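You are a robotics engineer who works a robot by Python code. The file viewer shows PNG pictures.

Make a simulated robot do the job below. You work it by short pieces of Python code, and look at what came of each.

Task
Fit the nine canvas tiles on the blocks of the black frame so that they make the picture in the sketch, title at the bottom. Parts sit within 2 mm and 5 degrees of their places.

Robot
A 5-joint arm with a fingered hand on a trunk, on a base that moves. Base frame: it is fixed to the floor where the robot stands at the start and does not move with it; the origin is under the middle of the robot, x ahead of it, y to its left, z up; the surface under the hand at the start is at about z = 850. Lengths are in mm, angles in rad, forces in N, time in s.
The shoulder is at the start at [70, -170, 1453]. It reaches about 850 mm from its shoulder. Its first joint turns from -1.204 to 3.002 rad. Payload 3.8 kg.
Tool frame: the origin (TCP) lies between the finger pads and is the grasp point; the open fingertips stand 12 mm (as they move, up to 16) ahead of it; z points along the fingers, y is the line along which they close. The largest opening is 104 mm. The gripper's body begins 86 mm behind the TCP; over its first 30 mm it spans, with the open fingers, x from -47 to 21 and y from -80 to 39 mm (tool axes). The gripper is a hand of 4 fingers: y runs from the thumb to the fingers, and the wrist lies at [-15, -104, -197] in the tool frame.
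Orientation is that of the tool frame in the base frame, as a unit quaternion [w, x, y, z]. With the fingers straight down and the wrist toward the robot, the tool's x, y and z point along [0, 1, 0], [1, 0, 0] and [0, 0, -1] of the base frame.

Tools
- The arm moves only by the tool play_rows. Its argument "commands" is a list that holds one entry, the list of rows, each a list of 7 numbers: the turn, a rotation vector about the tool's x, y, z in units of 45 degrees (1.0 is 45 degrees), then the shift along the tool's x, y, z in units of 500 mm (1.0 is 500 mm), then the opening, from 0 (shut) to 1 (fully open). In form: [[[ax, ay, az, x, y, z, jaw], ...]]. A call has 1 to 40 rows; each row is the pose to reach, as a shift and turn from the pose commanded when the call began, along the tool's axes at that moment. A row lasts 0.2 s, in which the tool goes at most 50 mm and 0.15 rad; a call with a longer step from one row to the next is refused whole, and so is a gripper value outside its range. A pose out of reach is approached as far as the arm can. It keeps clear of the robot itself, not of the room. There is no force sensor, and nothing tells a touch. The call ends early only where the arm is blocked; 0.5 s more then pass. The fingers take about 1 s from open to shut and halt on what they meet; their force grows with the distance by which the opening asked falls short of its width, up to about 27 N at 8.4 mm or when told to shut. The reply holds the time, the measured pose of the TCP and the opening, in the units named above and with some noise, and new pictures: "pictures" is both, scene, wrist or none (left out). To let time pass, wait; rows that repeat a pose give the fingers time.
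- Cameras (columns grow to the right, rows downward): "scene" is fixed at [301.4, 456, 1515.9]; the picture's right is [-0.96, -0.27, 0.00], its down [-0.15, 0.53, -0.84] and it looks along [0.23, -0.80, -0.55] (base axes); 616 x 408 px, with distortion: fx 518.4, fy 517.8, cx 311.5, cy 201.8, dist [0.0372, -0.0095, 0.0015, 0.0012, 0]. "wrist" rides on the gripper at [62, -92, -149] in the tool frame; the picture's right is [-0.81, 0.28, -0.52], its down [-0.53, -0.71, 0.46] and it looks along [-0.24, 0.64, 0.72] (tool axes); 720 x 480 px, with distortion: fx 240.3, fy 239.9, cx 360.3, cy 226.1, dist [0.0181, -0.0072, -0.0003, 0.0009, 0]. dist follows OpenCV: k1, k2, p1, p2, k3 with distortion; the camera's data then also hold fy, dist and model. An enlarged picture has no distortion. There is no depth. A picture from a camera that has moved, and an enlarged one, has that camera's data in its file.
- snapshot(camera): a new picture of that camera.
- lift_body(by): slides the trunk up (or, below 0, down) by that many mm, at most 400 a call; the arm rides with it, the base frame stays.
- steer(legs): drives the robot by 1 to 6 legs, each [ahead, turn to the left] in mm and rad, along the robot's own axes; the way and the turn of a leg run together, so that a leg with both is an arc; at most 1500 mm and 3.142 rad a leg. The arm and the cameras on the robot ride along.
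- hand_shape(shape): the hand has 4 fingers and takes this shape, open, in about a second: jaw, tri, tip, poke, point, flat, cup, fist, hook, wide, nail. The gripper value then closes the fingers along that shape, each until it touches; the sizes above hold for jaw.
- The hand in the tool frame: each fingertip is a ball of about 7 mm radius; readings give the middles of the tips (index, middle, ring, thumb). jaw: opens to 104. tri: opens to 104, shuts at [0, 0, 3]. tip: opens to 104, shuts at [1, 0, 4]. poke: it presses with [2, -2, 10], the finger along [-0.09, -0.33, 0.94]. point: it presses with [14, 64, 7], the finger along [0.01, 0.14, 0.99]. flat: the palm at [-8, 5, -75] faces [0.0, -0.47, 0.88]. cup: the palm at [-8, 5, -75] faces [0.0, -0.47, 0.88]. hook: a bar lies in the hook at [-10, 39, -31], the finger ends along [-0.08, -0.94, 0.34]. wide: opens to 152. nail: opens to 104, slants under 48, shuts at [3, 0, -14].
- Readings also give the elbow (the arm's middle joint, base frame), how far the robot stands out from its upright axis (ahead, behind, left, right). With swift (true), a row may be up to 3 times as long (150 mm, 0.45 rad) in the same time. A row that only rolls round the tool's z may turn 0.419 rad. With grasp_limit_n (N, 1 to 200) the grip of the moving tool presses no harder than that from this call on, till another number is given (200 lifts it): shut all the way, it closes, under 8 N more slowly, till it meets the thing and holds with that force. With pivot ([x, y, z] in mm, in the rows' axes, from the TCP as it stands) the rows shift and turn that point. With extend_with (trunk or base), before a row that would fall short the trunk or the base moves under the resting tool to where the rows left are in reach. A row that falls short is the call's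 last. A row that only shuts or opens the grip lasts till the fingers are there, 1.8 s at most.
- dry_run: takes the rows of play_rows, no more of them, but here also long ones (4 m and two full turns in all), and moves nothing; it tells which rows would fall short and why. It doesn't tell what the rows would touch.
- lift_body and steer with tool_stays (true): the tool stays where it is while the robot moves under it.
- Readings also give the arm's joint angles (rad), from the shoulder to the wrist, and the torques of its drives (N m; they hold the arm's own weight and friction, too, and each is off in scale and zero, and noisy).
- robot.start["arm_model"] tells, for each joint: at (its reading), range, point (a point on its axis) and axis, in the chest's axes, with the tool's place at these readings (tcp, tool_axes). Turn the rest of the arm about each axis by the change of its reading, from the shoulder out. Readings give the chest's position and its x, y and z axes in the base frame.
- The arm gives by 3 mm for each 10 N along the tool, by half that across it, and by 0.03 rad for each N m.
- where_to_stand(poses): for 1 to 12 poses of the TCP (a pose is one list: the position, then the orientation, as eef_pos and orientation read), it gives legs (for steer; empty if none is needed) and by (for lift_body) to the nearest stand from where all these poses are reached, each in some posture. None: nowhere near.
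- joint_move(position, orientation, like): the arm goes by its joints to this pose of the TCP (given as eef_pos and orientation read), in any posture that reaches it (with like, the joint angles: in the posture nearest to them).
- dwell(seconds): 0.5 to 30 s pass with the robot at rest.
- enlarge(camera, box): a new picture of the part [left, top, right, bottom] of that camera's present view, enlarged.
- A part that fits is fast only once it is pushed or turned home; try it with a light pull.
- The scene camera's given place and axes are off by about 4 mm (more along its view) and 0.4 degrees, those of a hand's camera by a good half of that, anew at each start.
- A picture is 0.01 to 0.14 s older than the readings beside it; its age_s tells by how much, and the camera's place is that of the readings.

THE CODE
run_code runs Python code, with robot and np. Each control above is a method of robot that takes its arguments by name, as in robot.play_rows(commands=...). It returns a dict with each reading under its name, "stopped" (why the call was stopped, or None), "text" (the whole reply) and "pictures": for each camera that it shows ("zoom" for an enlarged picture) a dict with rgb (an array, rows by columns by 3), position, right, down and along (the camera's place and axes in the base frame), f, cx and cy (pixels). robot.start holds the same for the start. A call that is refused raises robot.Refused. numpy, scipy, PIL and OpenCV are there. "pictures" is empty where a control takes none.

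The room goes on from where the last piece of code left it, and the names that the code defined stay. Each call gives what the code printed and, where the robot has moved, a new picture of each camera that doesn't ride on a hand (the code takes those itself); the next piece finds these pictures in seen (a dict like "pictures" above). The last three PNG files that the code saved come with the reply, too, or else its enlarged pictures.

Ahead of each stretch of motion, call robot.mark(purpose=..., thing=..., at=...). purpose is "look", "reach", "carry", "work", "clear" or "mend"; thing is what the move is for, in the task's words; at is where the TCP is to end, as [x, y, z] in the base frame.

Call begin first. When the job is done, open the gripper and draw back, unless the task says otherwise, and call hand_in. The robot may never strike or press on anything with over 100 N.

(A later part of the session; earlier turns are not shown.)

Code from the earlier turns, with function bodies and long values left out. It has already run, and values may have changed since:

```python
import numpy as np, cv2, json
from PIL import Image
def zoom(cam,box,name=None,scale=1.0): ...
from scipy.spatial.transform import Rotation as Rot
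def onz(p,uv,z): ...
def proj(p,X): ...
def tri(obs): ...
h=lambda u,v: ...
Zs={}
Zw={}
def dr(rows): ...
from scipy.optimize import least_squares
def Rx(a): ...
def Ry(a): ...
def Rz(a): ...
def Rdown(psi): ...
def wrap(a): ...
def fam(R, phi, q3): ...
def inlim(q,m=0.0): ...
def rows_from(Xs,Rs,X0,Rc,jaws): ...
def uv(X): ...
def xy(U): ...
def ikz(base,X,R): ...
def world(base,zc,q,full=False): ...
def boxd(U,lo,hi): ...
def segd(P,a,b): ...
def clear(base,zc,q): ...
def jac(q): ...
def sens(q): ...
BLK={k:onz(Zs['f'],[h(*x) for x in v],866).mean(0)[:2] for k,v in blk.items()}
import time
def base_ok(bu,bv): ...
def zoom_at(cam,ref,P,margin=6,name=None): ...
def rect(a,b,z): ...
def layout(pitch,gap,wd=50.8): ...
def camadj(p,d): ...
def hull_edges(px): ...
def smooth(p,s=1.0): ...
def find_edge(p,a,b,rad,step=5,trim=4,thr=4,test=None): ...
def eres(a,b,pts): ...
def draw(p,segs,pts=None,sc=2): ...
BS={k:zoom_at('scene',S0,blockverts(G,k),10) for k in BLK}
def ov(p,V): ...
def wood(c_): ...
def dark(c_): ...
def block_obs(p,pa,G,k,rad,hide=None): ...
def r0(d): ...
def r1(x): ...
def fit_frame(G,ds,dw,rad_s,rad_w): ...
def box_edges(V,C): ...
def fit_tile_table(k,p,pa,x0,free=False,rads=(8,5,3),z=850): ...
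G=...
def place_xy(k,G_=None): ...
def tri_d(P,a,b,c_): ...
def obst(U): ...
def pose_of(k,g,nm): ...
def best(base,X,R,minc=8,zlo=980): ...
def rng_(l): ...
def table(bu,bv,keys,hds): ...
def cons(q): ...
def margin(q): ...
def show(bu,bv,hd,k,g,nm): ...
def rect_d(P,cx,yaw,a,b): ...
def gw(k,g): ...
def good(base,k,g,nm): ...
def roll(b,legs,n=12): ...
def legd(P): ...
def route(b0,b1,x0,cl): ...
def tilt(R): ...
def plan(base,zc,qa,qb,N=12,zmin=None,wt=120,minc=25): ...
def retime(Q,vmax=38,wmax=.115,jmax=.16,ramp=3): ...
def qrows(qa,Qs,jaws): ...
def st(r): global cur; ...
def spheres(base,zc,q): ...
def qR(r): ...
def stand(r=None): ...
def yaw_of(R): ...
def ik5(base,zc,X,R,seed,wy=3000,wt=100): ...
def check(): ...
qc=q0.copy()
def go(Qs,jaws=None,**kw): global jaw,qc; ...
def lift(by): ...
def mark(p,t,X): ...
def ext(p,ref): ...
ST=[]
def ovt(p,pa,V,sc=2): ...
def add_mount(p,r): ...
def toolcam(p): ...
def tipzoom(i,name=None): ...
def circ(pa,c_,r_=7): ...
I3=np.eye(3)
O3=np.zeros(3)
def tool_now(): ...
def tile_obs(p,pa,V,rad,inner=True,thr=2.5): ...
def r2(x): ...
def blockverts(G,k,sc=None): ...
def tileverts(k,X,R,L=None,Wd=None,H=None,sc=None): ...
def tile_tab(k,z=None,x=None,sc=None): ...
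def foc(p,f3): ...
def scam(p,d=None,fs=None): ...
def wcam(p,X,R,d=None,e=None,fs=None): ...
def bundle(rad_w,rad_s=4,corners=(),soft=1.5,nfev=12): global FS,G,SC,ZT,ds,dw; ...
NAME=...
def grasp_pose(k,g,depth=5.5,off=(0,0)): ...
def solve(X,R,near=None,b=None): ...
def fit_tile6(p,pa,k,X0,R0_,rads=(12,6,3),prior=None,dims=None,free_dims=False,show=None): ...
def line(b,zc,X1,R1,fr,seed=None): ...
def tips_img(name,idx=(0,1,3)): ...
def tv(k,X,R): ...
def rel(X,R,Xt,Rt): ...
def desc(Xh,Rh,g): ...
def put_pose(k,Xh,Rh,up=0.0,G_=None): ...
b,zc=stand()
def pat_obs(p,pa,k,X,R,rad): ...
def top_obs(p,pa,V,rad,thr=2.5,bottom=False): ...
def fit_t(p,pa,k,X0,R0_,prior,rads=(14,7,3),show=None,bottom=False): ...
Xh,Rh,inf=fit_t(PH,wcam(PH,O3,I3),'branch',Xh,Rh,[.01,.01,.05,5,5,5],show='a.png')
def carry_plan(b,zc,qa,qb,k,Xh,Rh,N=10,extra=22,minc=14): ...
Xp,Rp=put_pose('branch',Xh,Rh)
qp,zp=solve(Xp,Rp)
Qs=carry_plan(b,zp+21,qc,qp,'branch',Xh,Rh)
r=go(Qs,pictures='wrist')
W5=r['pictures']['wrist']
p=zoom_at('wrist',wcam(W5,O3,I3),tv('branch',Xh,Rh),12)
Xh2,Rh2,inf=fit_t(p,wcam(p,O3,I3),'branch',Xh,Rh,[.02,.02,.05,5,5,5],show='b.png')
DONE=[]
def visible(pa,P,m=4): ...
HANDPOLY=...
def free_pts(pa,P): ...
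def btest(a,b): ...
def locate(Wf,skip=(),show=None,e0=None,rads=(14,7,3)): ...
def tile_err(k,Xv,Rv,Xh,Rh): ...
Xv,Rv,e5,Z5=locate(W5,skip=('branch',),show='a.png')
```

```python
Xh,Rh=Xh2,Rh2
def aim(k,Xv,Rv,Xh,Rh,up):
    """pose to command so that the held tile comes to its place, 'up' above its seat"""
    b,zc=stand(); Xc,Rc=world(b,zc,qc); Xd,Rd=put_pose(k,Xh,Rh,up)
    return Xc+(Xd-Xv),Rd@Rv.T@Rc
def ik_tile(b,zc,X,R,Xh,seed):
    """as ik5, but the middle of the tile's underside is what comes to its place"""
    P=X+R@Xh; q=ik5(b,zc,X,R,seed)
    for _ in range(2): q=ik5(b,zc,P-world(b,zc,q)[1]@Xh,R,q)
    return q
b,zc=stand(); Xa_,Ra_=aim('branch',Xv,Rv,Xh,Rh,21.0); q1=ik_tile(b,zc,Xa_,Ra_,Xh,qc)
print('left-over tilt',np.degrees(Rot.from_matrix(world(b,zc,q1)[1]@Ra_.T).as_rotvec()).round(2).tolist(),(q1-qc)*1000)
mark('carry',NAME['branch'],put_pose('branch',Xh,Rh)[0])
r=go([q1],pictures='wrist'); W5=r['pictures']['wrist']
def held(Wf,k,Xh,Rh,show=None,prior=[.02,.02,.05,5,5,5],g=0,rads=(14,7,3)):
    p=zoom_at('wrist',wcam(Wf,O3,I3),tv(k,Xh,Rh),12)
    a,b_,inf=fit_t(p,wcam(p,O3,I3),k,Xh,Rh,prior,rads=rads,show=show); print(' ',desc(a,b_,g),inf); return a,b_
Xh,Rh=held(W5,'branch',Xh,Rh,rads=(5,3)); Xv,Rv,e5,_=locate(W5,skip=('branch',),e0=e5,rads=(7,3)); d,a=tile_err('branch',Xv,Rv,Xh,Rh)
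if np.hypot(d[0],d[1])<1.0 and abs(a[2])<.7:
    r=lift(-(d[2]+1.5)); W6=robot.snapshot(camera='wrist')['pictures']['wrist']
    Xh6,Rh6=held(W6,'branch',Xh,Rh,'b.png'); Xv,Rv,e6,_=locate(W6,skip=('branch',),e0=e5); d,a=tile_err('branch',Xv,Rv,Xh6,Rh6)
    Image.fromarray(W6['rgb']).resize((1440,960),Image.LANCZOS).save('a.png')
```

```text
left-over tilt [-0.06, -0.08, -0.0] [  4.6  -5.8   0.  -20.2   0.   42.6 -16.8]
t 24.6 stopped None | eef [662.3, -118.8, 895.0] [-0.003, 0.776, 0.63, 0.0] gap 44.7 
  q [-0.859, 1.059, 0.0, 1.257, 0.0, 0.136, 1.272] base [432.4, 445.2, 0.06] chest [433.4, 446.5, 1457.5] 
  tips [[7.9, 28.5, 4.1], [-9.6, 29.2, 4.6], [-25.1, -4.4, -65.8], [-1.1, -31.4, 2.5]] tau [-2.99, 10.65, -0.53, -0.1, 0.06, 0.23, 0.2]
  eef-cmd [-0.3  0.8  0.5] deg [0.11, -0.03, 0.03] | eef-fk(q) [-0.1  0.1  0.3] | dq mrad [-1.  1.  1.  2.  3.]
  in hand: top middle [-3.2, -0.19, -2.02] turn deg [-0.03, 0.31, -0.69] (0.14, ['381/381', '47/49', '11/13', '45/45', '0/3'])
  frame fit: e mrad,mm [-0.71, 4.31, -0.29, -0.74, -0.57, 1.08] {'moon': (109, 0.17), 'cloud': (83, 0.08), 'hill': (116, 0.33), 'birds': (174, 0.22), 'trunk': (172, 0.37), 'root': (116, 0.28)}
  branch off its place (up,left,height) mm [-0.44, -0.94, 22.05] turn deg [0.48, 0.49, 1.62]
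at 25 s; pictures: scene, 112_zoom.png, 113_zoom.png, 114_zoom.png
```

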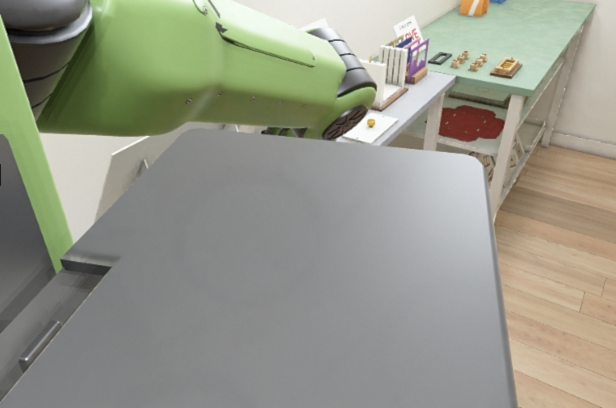

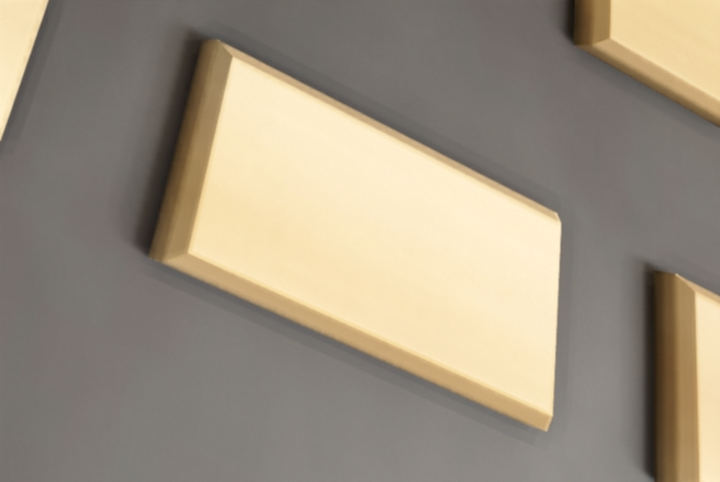

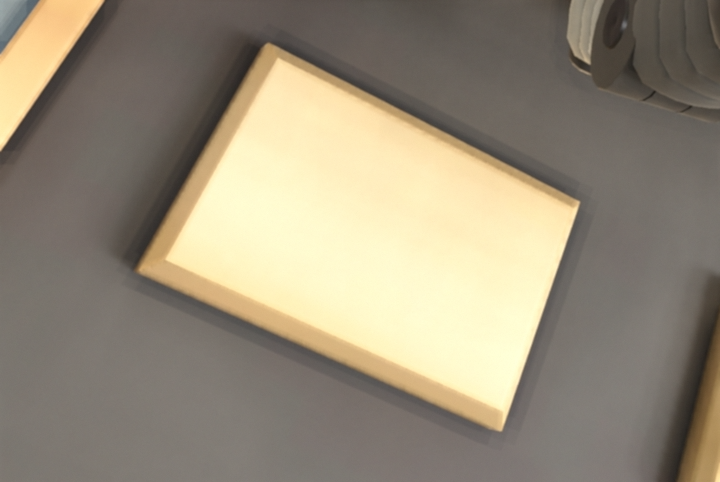

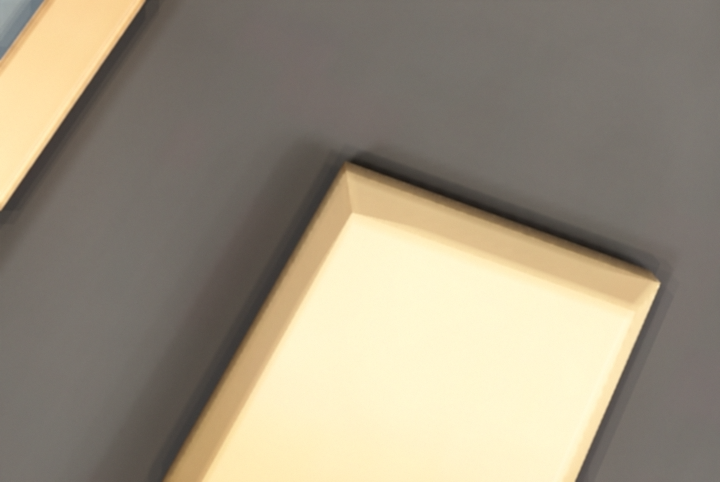

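```python
for i in range(5):
    s_=robot.snapshot(camera='wrist'); Wf=s_['pictures']['wrist']
    if i==0: print(s_['text'],list(s_.keys()))
    a_,b_=held(Wf,'branch',Xh,Rh,show='a.png' if i==0 else 'b.png' if i==4 else None)
    time.sleep(.15)
```

```text
taken ['stopped', 'text', 'taken', 'pictures']
  in hand: top middle [-3.26, 0.01, -1.65] turn deg [-0.25, 0.54, -0.82] (0.11, ['383/383', '50/51', '0/8', '46/46', '0/4', '2/7'])
  in hand: top middle [-3.24, -0.03, -1.72] turn deg [-0.21, 0.5, -0.8] (0.12, ['383/383', '50/51', '1/9', '46/46', '0/4', '0/7'])
  in hand: top middle [-3.23, -0.07, -1.78] turn deg [-0.18, 0.46, -0.78] (0.12, ['383/383', '50/51', '3/10', '46/46', '0/4', '0/7'])
  in hand: top middle [-3.23, -0.07, -1.78] turn deg [-0.17, 0.47, -0.78] (0.12, ['383/383', '50/51', '3/10', '46/46', '0/4', '0/7'])
  in hand: top middle [-3.23, -0.06, -1.78] turn deg [-0.17, 0.47, -0.79] (0.12, ['383/383', '49/50', '3/10', '46/46', '0/4', '0/7'])
at 25 s; pictures: a.png, b.png
```

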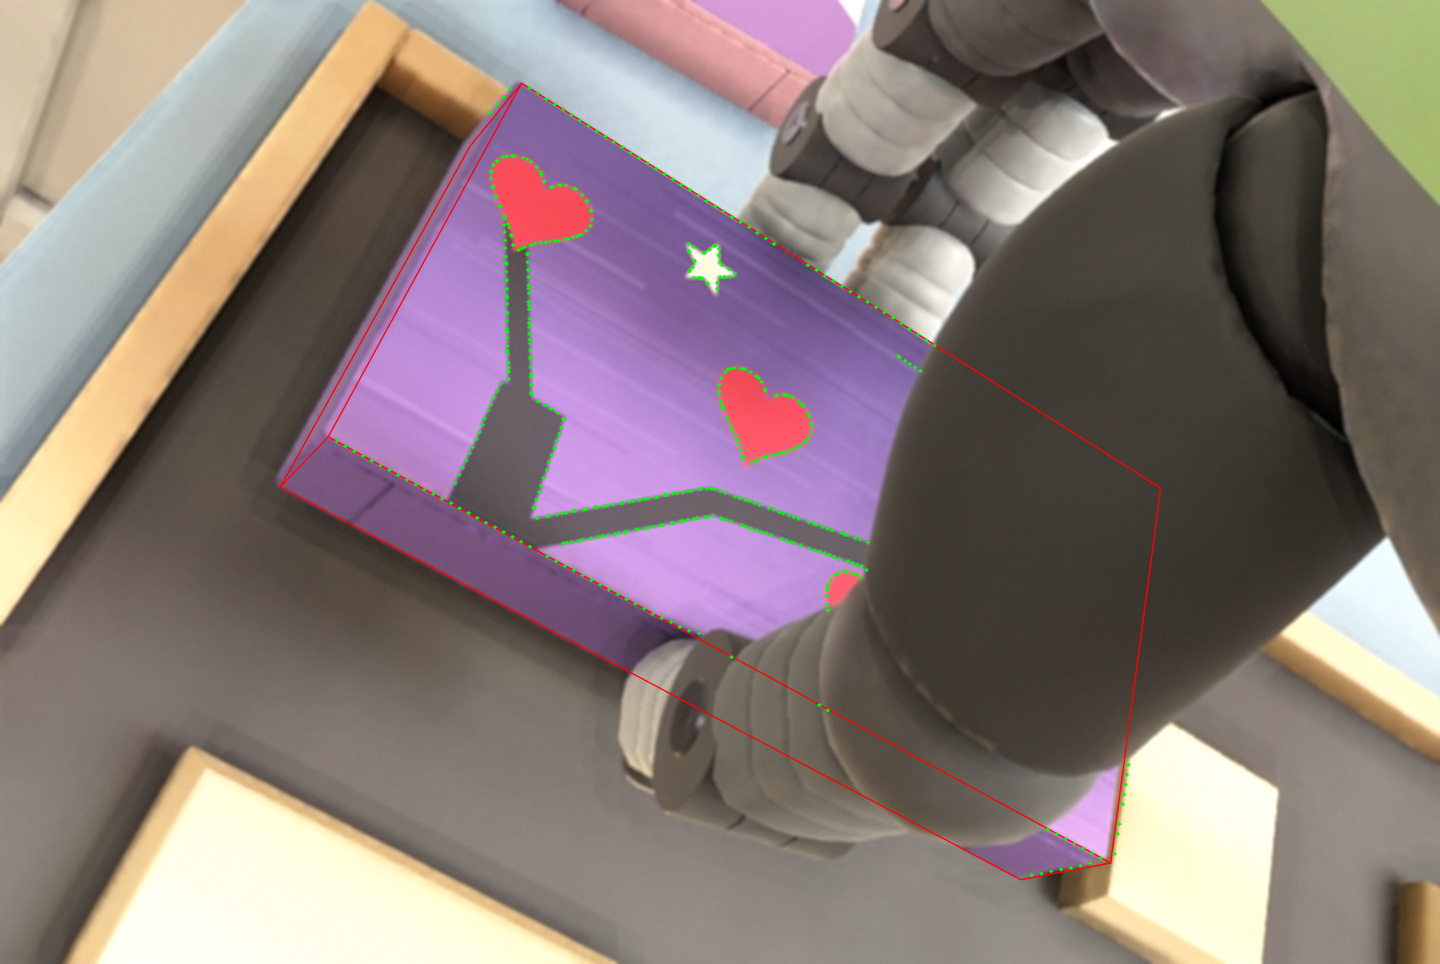

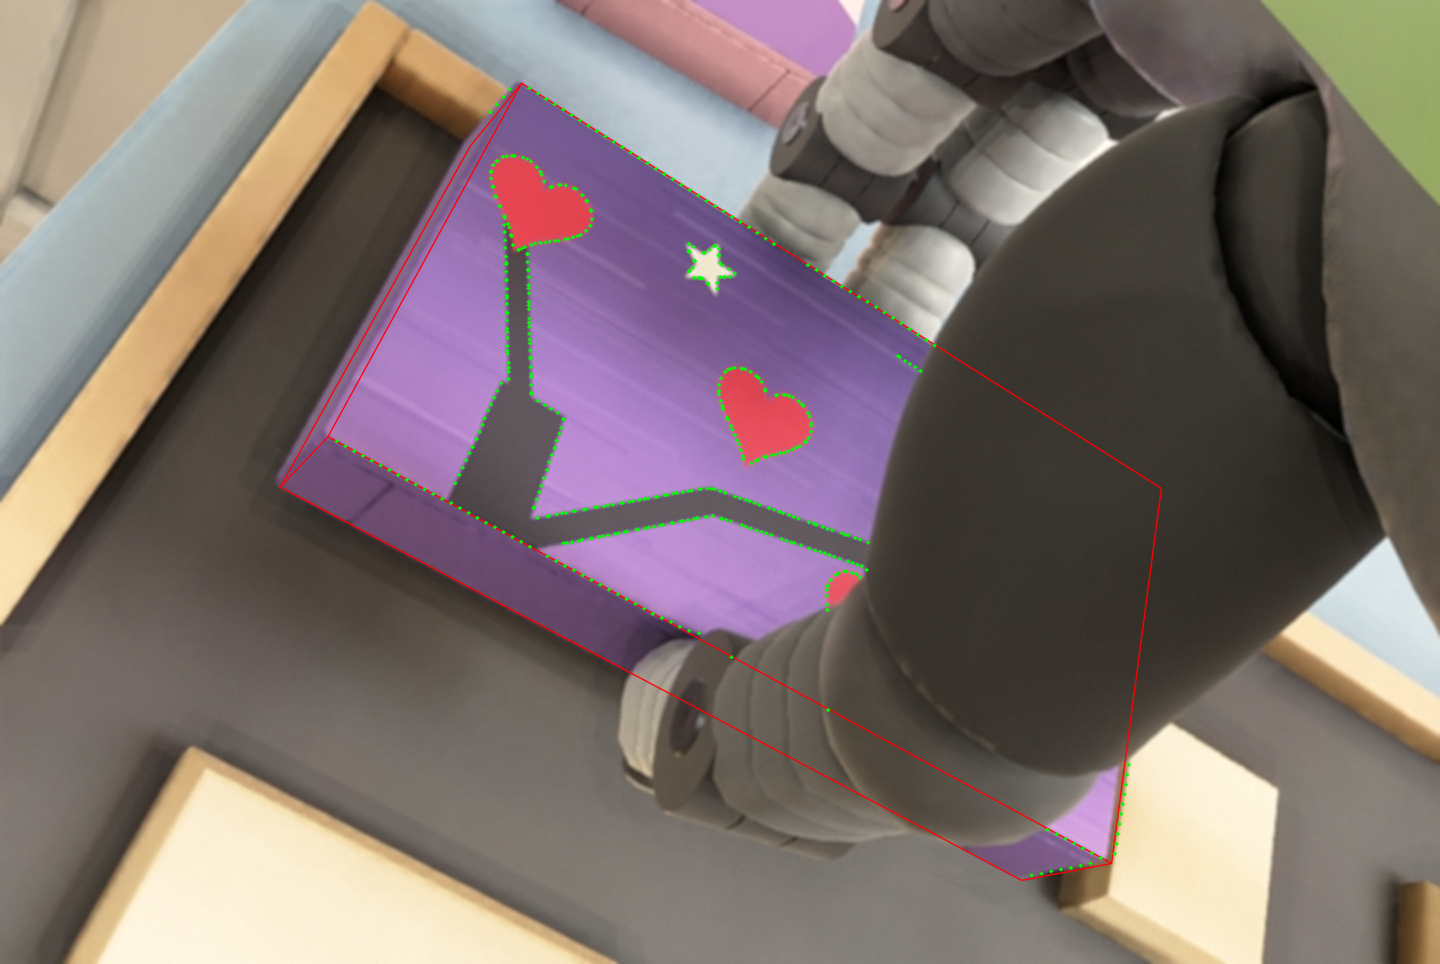

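```python
Xm=(Xh2+a_)/2; Rm=Rot.from_matrix(np.array([Rh2,b_,b_])).mean().as_matrix(); print(desc(Xm,Rm,0))
Xv,Rv,e5,_=locate(Wf,skip=('branch',),e0=e5,rads=(7,3)); d,a=tile_err('branch',Xv,Rv,Xm,Rm)
b,zc=stand(); Xa_,Ra_=aim('branch',Xv,Rv,Xm,Rm,d[2]); q1=ik_tile(b,zc,Xa_,Ra_,Xm,qc)
r=go([q1],pictures='none')
r=lift(-(d[2]+1.5)); W6=robot.snapshot(camera='wrist')['pictures']['wrist']
Xh6,Rh6=held(W6,'branch',Xm,Rm,'b.png'); Xv,Rv,e6,_=locate(W6,skip=('branch',),e0=e5); d,a=tile_err('branch',Xv,Rv,Xh6,Rh6)
Image.fromarray(W6['rgb']).resize((1440,960),Image.LANCZOS).save('a.png')
```

```text
in hand: top middle [-2.88, -0.15, -1.85] turn deg [-0.27, 0.23, -0.24]
  frame fit: e mrad,mm [-0.79, 4.52, -0.3, -0.74, -0.57, 1.07] {'moon': (109, 0.19), 'cloud': (83, 0.07), 'hill': (104, 0.21), 'birds': (174, 0.23), 'trunk': (173, 0.36), 'root': (110, 0.27)}
  branch off its place (up,left,height) mm [-0.33, -0.64, 21.86] turn deg [0.39, 0.26, 1.17]
t 25.3 stopped None | eef [663.6, -119.5, 895.4] [-0.007, 0.782, 0.623, -0.003] gap 44.8 
  q [-0.866, 1.066, 0.0, 1.274, 0.0, 0.106, 1.293] base [432.4, 445.2, 0.06] chest [433.6, 446.6, 1457.6] 
  tips [[7.9, 28.5, 4.1], [-9.6, 29.2, 4.6], [-25.1, -4.4, -65.8], [0.6, -32.0, 3.5]] tau [-2.9, 10.75, -0.55, 0.35, 0.07, 0.04, 0.19]
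  eef-cmd [ 0.1 -0.5  0.8] deg [0.29, 0.14, 0.13] | eef-fk(q) [ 0.7 -0.9  0.1] | dq mrad [-5.  4.  3.  0.  6.]
t 26.2 stopped None | eef [661.7, -118.9, 872.4] [-0.004, 0.782, 0.623, -0.004] gap 45.0 
  q [-0.86, 1.063, 0.0, 1.269, 0.0, 0.108, 1.286] base [432.4, 445.2, 0.06] chest [433.1, 446.6, 1435.5] 
  tips [[7.9, 28.5, 4.1], [-8.8, 28.6, 2.4], [-25.1, -4.4, -65.8], [0.6, -32.0, 3.5]] tau [-2.38, 9.06, -0.51, 0.23, 0.08, 0.25, 0.12]
  eef-cmd [-1.2  0.1 -0.1] deg [-0.05, 0.02, 0.14] | eef-fk(q) [-1.8  0.8 -0.6] | dq mrad [ 1.  1. -2.  2. -1.]
  in hand: top middle [-2.77, -0.53, -1.78] turn deg [-1.13, 0.29, -0.24] (0.19, ['382/382', '49/54', '11/12', '45/45', '0/3', '6/7'])
  frame fit: e mrad,mm [2.69, 1.17, 0.43, 0.24, 0.13, 0.89] {'moon': (109, 0.22), 'cloud': (84, 0.09), 'hill': (71, 0.11), 'birds': (171, 0.26), 'trunk': (155, 0.25), 'root': (96, 0.29)}
  branch off its place (up,left,height) mm [0.59, -0.0, -0.48] turn deg [0.35, -0.42, 0.19]
at 26 s; pictures: scene, b.png, a.png
```

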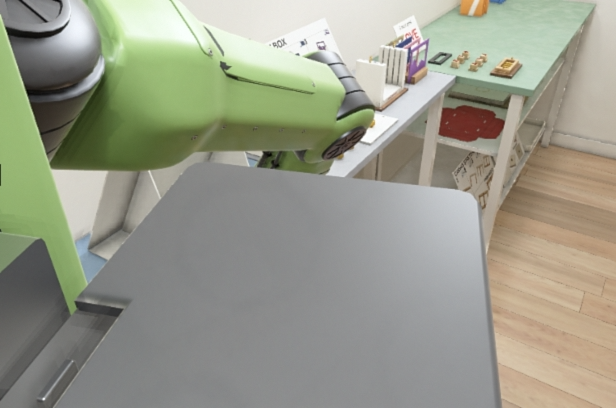

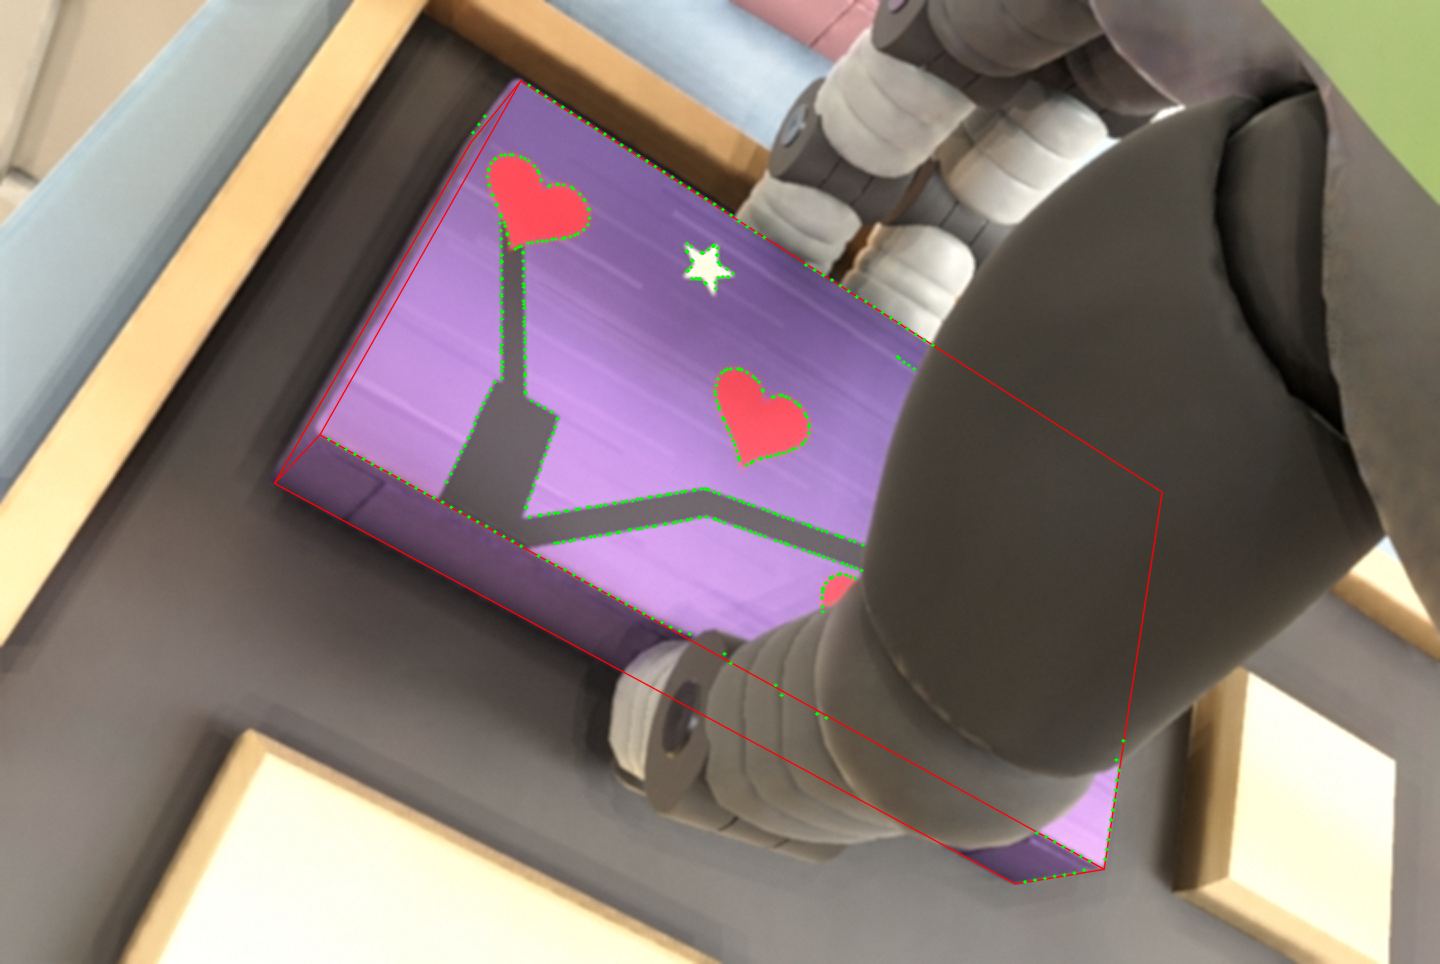

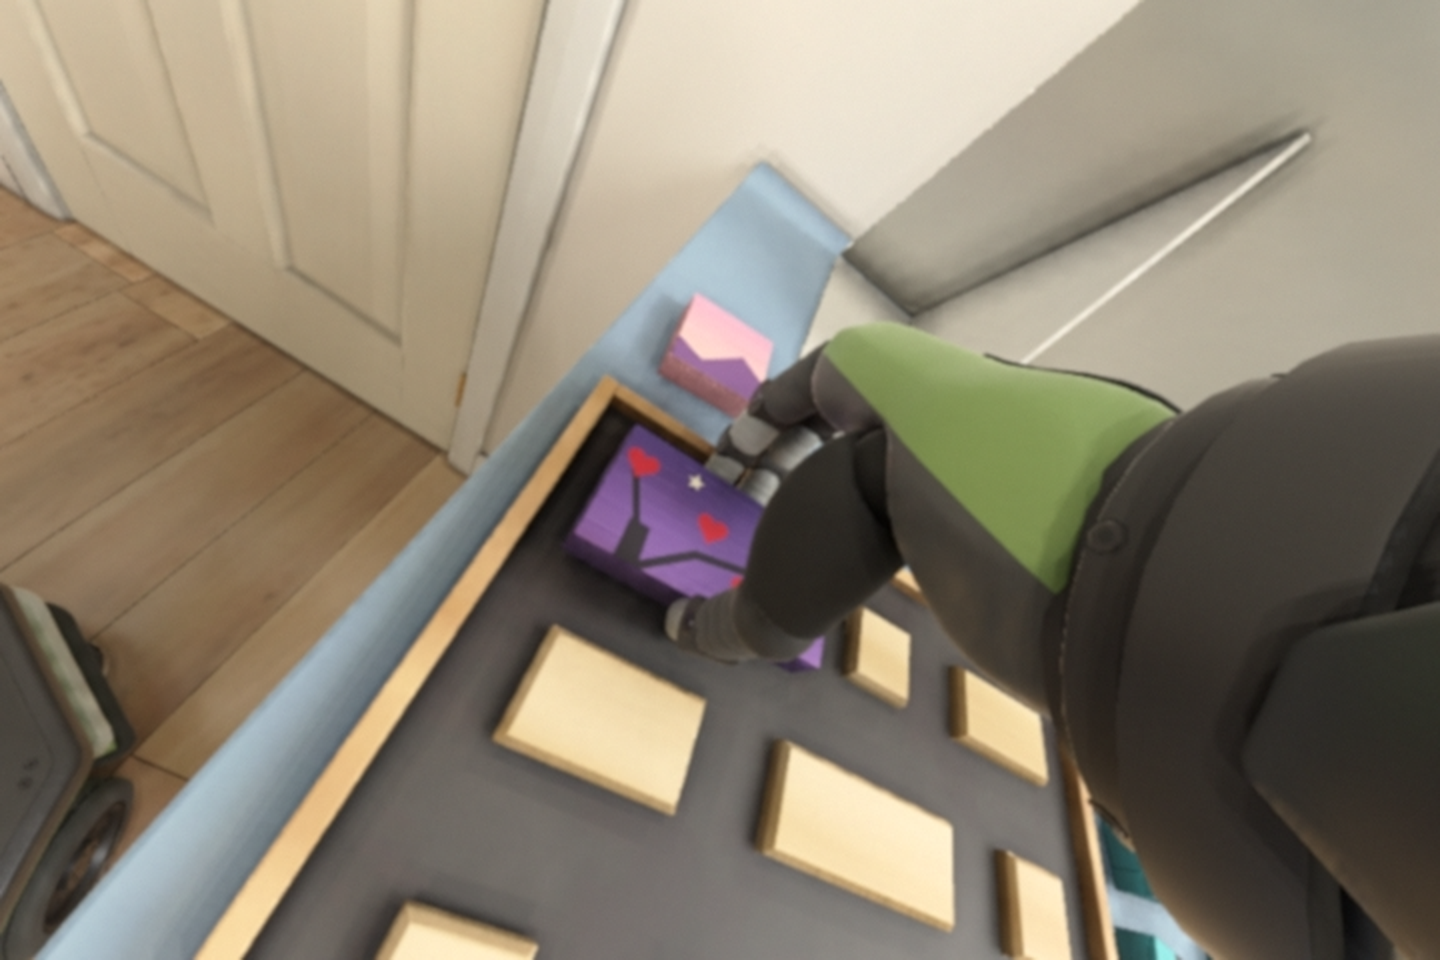

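```python
b,zc=stand(); Xc,Rc=world(b,zc,qc); qseat=qc.copy()
Qp=[ik_tile(b,zc,Xc+[0,0,dz],Rc,Xh6,qc) for dz in (-2.5,-4,-4)]
mark('work',NAME['branch'],Xc+[0,0,-4])
r=go(Qp,pictures='wrist'); W7=r['pictures']['wrist']
a_,b_=held(W7,'branch',Xh6,Rh6); Xv,Rv,e7,_=locate(W7,skip=('branch',),e0=e6); tile_err('branch',Xv,Rv,a_,b_)
Qp=[ik_tile(b,zc,Xc+[0,0,dz],Rc,Xh6,qc) for dz in (0,3.5)]
mark('work',NAME['branch'],Xc+[0,0,3.5])
r=go(Qp,pictures='wrist'); W7=r['pictures']['wrist']
Xh7,Rh7=held(W7,'branch',a_,b_,'b.png'); Xv,Rv,e7,_=locate(W7,skip=('branch',),e0=e6); d,a=tile_err('branch',Xv,Rv,Xh7,Rh7)
```

```text
t 26.9 stopped None | eef [663.7, -119.1, 871.0] [0.002, 0.781, 0.624, -0.006] gap 45.5 
  q [-0.852, 1.058, 0.0, 1.267, 0.0, 0.103, 1.274] base [432.4, 445.2, 0.058] chest [433.0, 450.2, 1432.4] 
  tips [[7.4, 28.0, 4.2], [-9.2, 28.0, 3.5], [-25.1, -4.4, -65.8], [-0.6, -32.8, 3.2]] tau [-2.38, 6.36, -0.5, 0.23, 0.08, -0.08, 0.04]
  eef-cmd [ 1.1 -3.8  5.6] deg [-0.32, 0.3, 0.31] | eef-fk(q) [-1.3 -2.3  1.8] | dq mrad [-10.  17.  10.  -7.  13.]
  in hand: top middle [-3.2, -1.18, -3.19] turn deg [-0.83, 0.85, -0.17] (0.18, ['377/377', '49/51', '12/12', '42/43', '0/4', '7/7'])
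  frame fit: e mrad,mm [-0.73, 1.11, -1.01, -0.9, -1.11, 1.72] {'moon': (108, 0.13), 'cloud': (92, 0.11), 'hill': (75, 0.05), 'birds': (159, 0.18), 'trunk': (173, 0.29)}
  branch off its place (up,left,height) mm [0.5, -0.21, -0.81] turn deg [0.21, -0.5, 0.17]
t 27.8 stopped None | eef [664.3, -118.6, 874.6] [-0.011, 0.781, 0.625, -0.006] gap 45.2 
  q [-0.883, 1.087, 0.0, 1.285, 0.0, 0.106, 1.316] base [432.5, 445.2, 0.06] chest [433.9, 446.3, 1433.4] 
  tips [[7.4, 28.0, 4.2], [-9.2, 28.0, 3.5], [-25.1, -4.4, -65.8], [0.3, -31.6, 3.2]] tau [-2.38, 10.28, -0.57, 0.74, 0.09, 0.39, 0.19]
  eef-cmd [0.3 0.7 0.7] deg [0.07, 0.2, 0.37] | eef-fk(q) [ 0.5  0.4 -0.5] | dq mrad [-6.  6.  3.  3.  5.]
  in hand: top middle [-3.07, -0.97, -2.32] turn deg [-0.73, 1.04, -0.15] (0.17, ['381/381', '49/51', '10/12', '43/44', '0/3', '7/7'])
  frame fit: e mrad,mm [-0.49, -1.0, -0.78, -0.5, -0.49, -0.34] {'moon': (104, 0.25), 'cloud': (84, 0.1), 'hill': (77, 0.25), 'birds': (179, 0.42), 'trunk': (158, 0.36), 'root': (97, 0.3)}
  branch off its place (up,left,height) mm [0.61, -0.02, 0.97] turn deg [1.31, 0.61, 0.21]
at 28 s; pictures: scene, b.png
```

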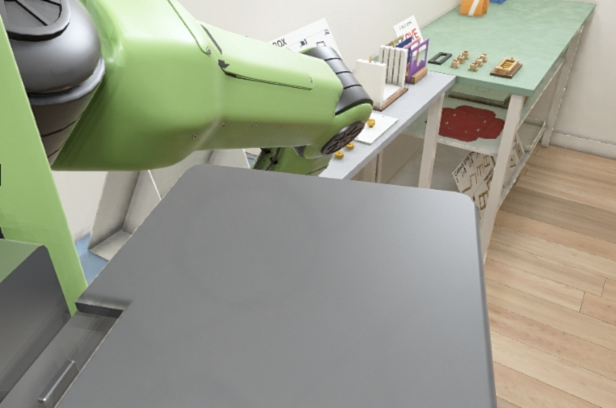

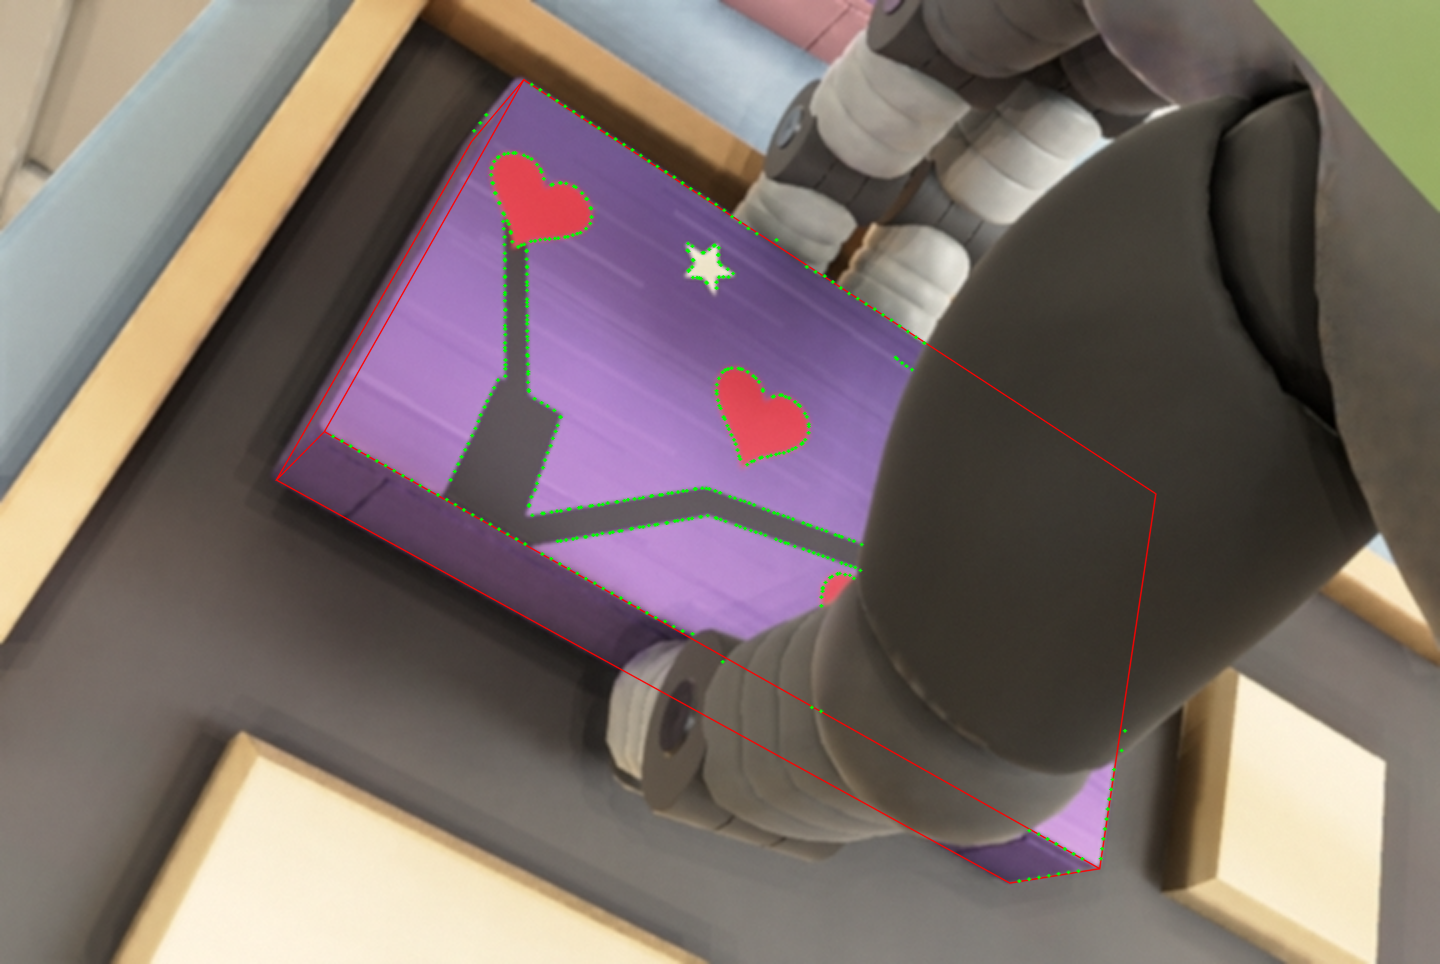

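```python
b,zc=stand(); Xc,Rc=world(b,zc,qseat); Xc=Xc+[0,0,1.0]
Qp=[ik_tile(b,zc,Xc+[0,0,dz],Rc,Xh7,qc) for dz in (0,-4,-8,-10,-10)]
mark('work',NAME['branch'],Xc+[0,0,-4])
r=go(Qp,pictures='wrist',grasp_limit_n=25); W7=r['pictures']['wrist']
a_,b_=held(W7,'branch',Xh7,Rh7,'a.png'); Xv,Rv,e7,_=locate(W7,skip=('branch',),e0=e6); tile_err('branch',Xv,Rv,a_,b_)
Qp=[ik_tile(b,zc,Xc+[0,0,dz],Rc,Xh7,qc) for dz in (-5,0,3)]
mark('work',NAME['branch'],Xc+[0,0,3])
r=go(Qp,pictures='wrist',grasp_limit_n=8); W7=r['pictures']['wrist']
Xh8,Rh8=held(W7,'branch',a_,b_,'b.png'); Xv,Rv,e7,_=locate(W7,skip=('branch',),e0=e6); d,a=tile_err('branch',Xv,Rv,Xh8,Rh8)
```

```text
t 28.9 stopped None | eef [664.3, -117.9, 871.2] [0.006, 0.782, 0.623, -0.001] gap 41.4 
  q [-0.84, 1.047, 0.0, 1.251, 0.0, 0.117, 1.262] base [432.4, 445.2, 0.058] chest [429.0, 450.8, 1433.3] 
  tips [[7.3, 27.7, 4.4], [-8.9, 26.8, 3.0], [-24.6, -4.1, -65.1], [0.3, -31.6, 3.2]] tau [-3.81, 4.34, -0.48, 1.4, 0.09, -0.06, 0.02]
  eef-cmd [ 6.  -3.2  9.9] deg [0.18, 0.19, 0.17] | eef-fk(q) [ 3.3 -0.3  2.7] | dq mrad [-20.  32.  12.   2.  33.]
  in hand: top middle [-3.05, -1.3, -3.51] turn deg [-0.21, 0.86, 0.08] (0.17, ['376/376', '47/54', '13/13', '47/47', '0/4', '7/7'])
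  frame fit: e mrad,mm [-2.92, 0.3, 1.64, 1.08, -1.55, 1.84] {'moon': (111, 0.03), 'cloud': (95, 0.12), 'hill': (66, 0.04), 'birds': (155, 0.16), 'trunk': (168, 0.24)}
  branch off its place (up,left,height) mm [0.72, -0.21, -0.67] turn deg [0.23, -0.56, -0.01]
t 29.9 stopped None | eef [664.1, -119.4, 875.6] [-0.008, 0.782, 0.623, -0.005] gap 45.1 
  q [-0.874, 1.077, 0.0, 1.281, 0.0, 0.101, 1.304] base [432.5, 445.2, 0.06] chest [432.7, 446.7, 1435.2] 
  tips [[9.3, 28.0, 4.7], [-9.5, 27.9, 3.0], [-24.5, -3.1, -66.3], [0.1, -32.9, 2.4]] tau [-2.54, 10.6, -0.52, 1.24, 0.1, 0.58, 0.26]
  eef-cmd [ 1.2 -0.5 -0.6] deg [-0.18, -0.18, 0.11] | eef-fk(q) [ 1.3 -0.4  0.6] | dq mrad [  5.  -6.  -3.  -2. -11.]
  in hand: top middle [-3.23, -0.89, -2.37] turn deg [-0.15, 2.64, -0.27] (0.16, ['381/381', '49/53', '11/12', '44/44', '0/3', '7/7'])
  frame fit: e mrad,mm [1.2, 1.37, 0.89, -0.21, -0.36, 1.07] {'moon': (114, 0.35), 'cloud': (80, 0.1), 'hill': (66, 0.31), 'birds': (178, 0.36), 'trunk': (151, 0.37), 'root': (100, 0.25)}
  branch off its place (up,left,height) mm [0.3, -0.08, 2.89] turn deg [2.76, 1.04, 0.21]
at 30 s; pictures: scene, a.png, b.png
```

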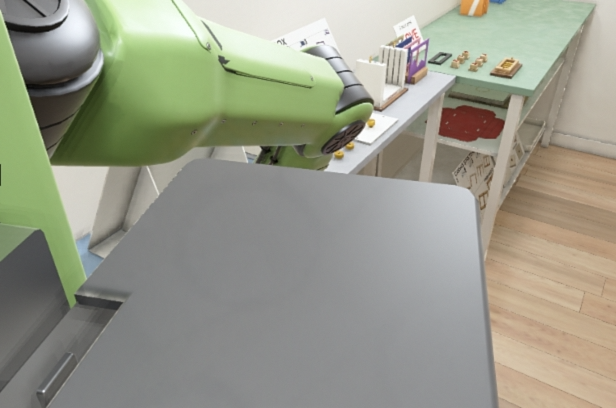

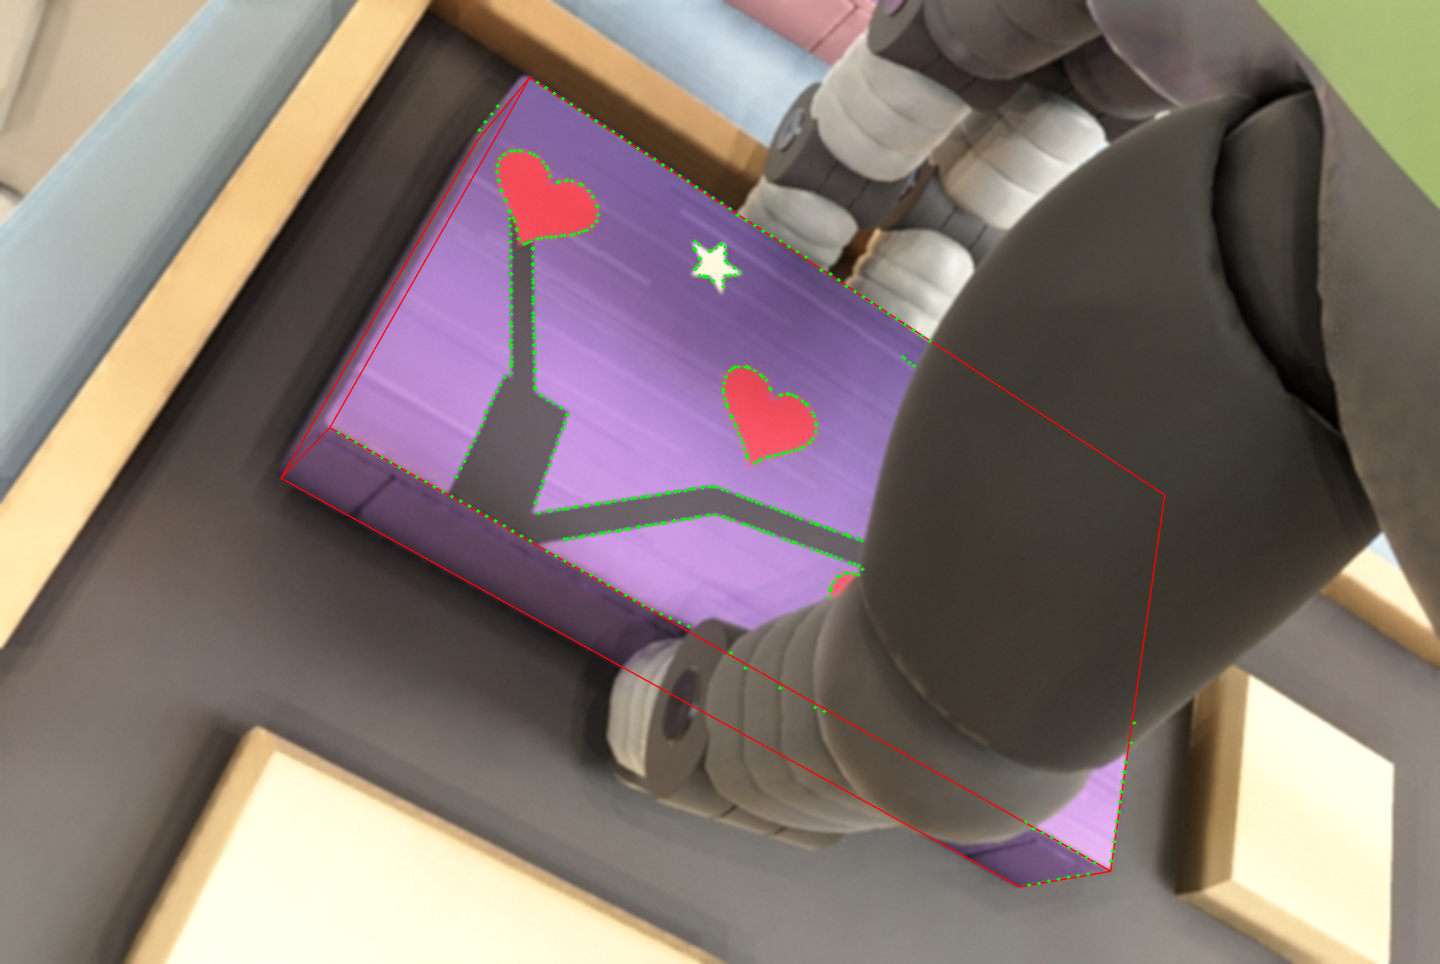

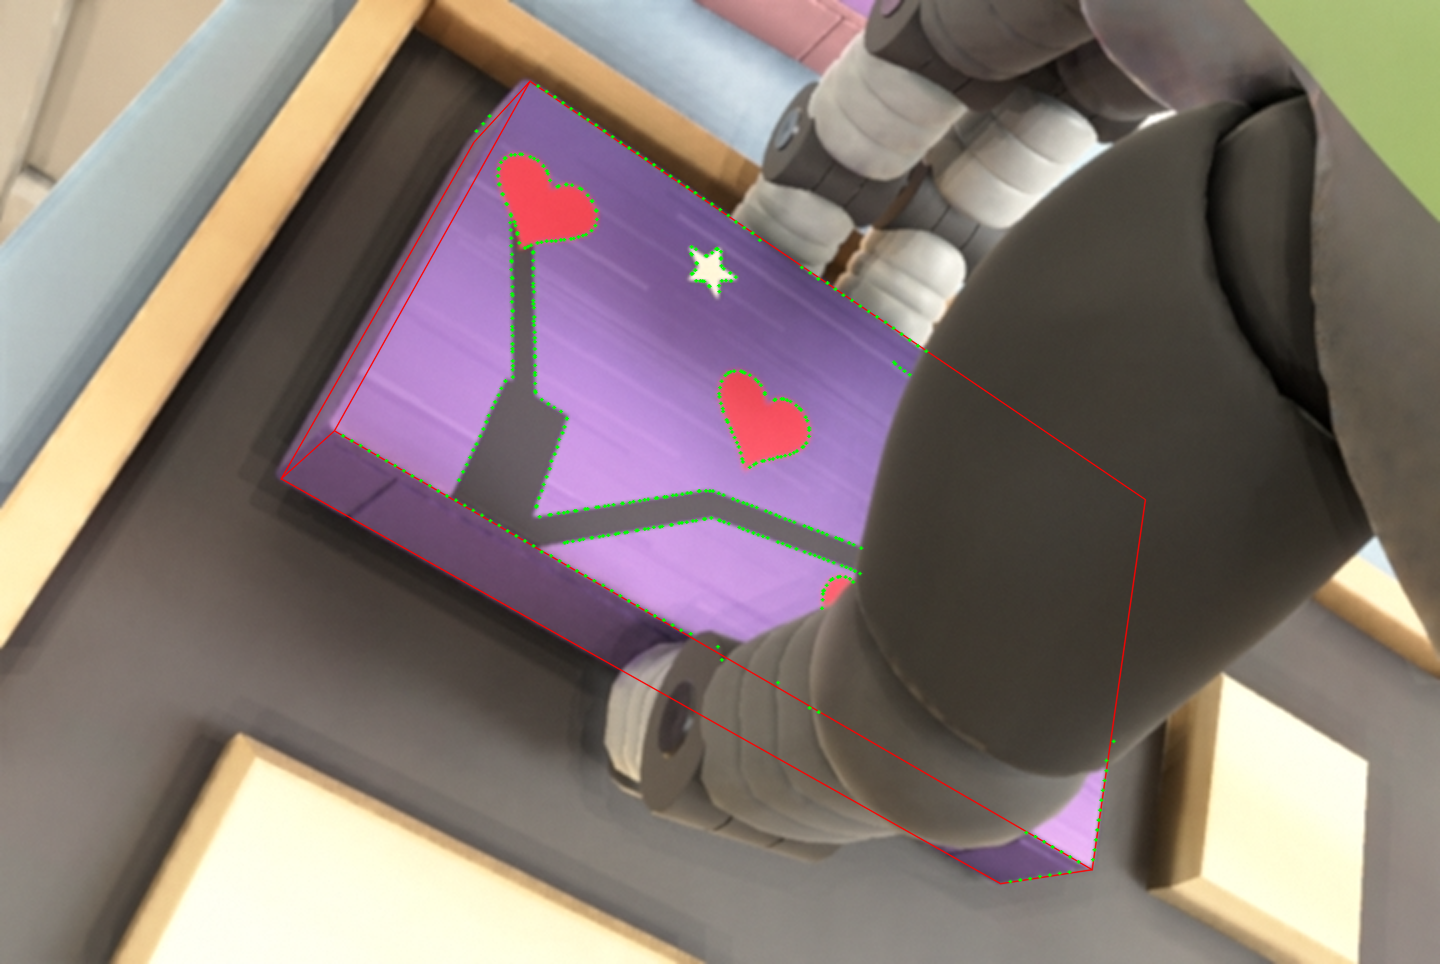

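```python
Rf=Rz(np.radians(G[2])); Fo=np.array([G[0],G[1],G[3]])
pf=scam(Zs['f']); pw=wcam(Zw['f'],ST[0]['X'],ST[0]['R'],None,ST[0]['e'])
for nm,a_,b_ in [('TL outer top',(111,499),(778,42)),('BL outer top',(667,764),(189,212)),('BR outer top',(1083,203),(968,893)),('TR outer top',(608,38),(1297,532)),('plate BL',(706,799),(139,248)),('plate BR',(1115,230),(926,928))]:
    X,e=tri([(pf,h(*a_)),(pw,h(*b_))]); print(nm,Rf.T@(X-Fo),e)
p=scam(BS['moon'])
for nm,px_ in [('inner corner bottom',(572,56))]: print(nm,Rf.T@(onz(p,h(*px_),G[3])[0]-Fo))
pa=wcam(W7,Xv,Rv)
pr=zoom_at('wrist',pa,np.array([[112,150,10],[80,150,10],[112,100,10],[80,100,0]])@Rf.T+Fo,6)
pa=wcam(pr,Xv,Rv); segs=[]
for a_,b_,z in [(104,141.5,0),(104,141.5,10),(112,149.5,10)]:
    V=np.array([[-a_*0,b_,z],[a_,b_,z],[a_,b_*.3,z]])@Rf.T+Fo; px=proj(pa,V); segs+=[(px[0],px[1]),(px[1],px[2])]
Image.fromarray(draw(pr,segs)).save('a.png')
```

```text
TL outer top [111.2 147.7   7.1] [0.1, 0.1]
BL outer top [-111.1  147.9    7.3] [0.5, 0.5]
BR outer top [-110.9 -148.1    7.1] [0.2, 0.2]
TR outer top [ 109.3 -147.3    8.2] [0.1, 0.1]
plate BL [-125.   148.    -0.6] [0.2, 0.2]
plate BR [-125.6 -146.     1.3] [0.0, 0.0]
inner corner bottom [ 104.1 -141.1    0. ]
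at 30 s; pictures: a.png
```

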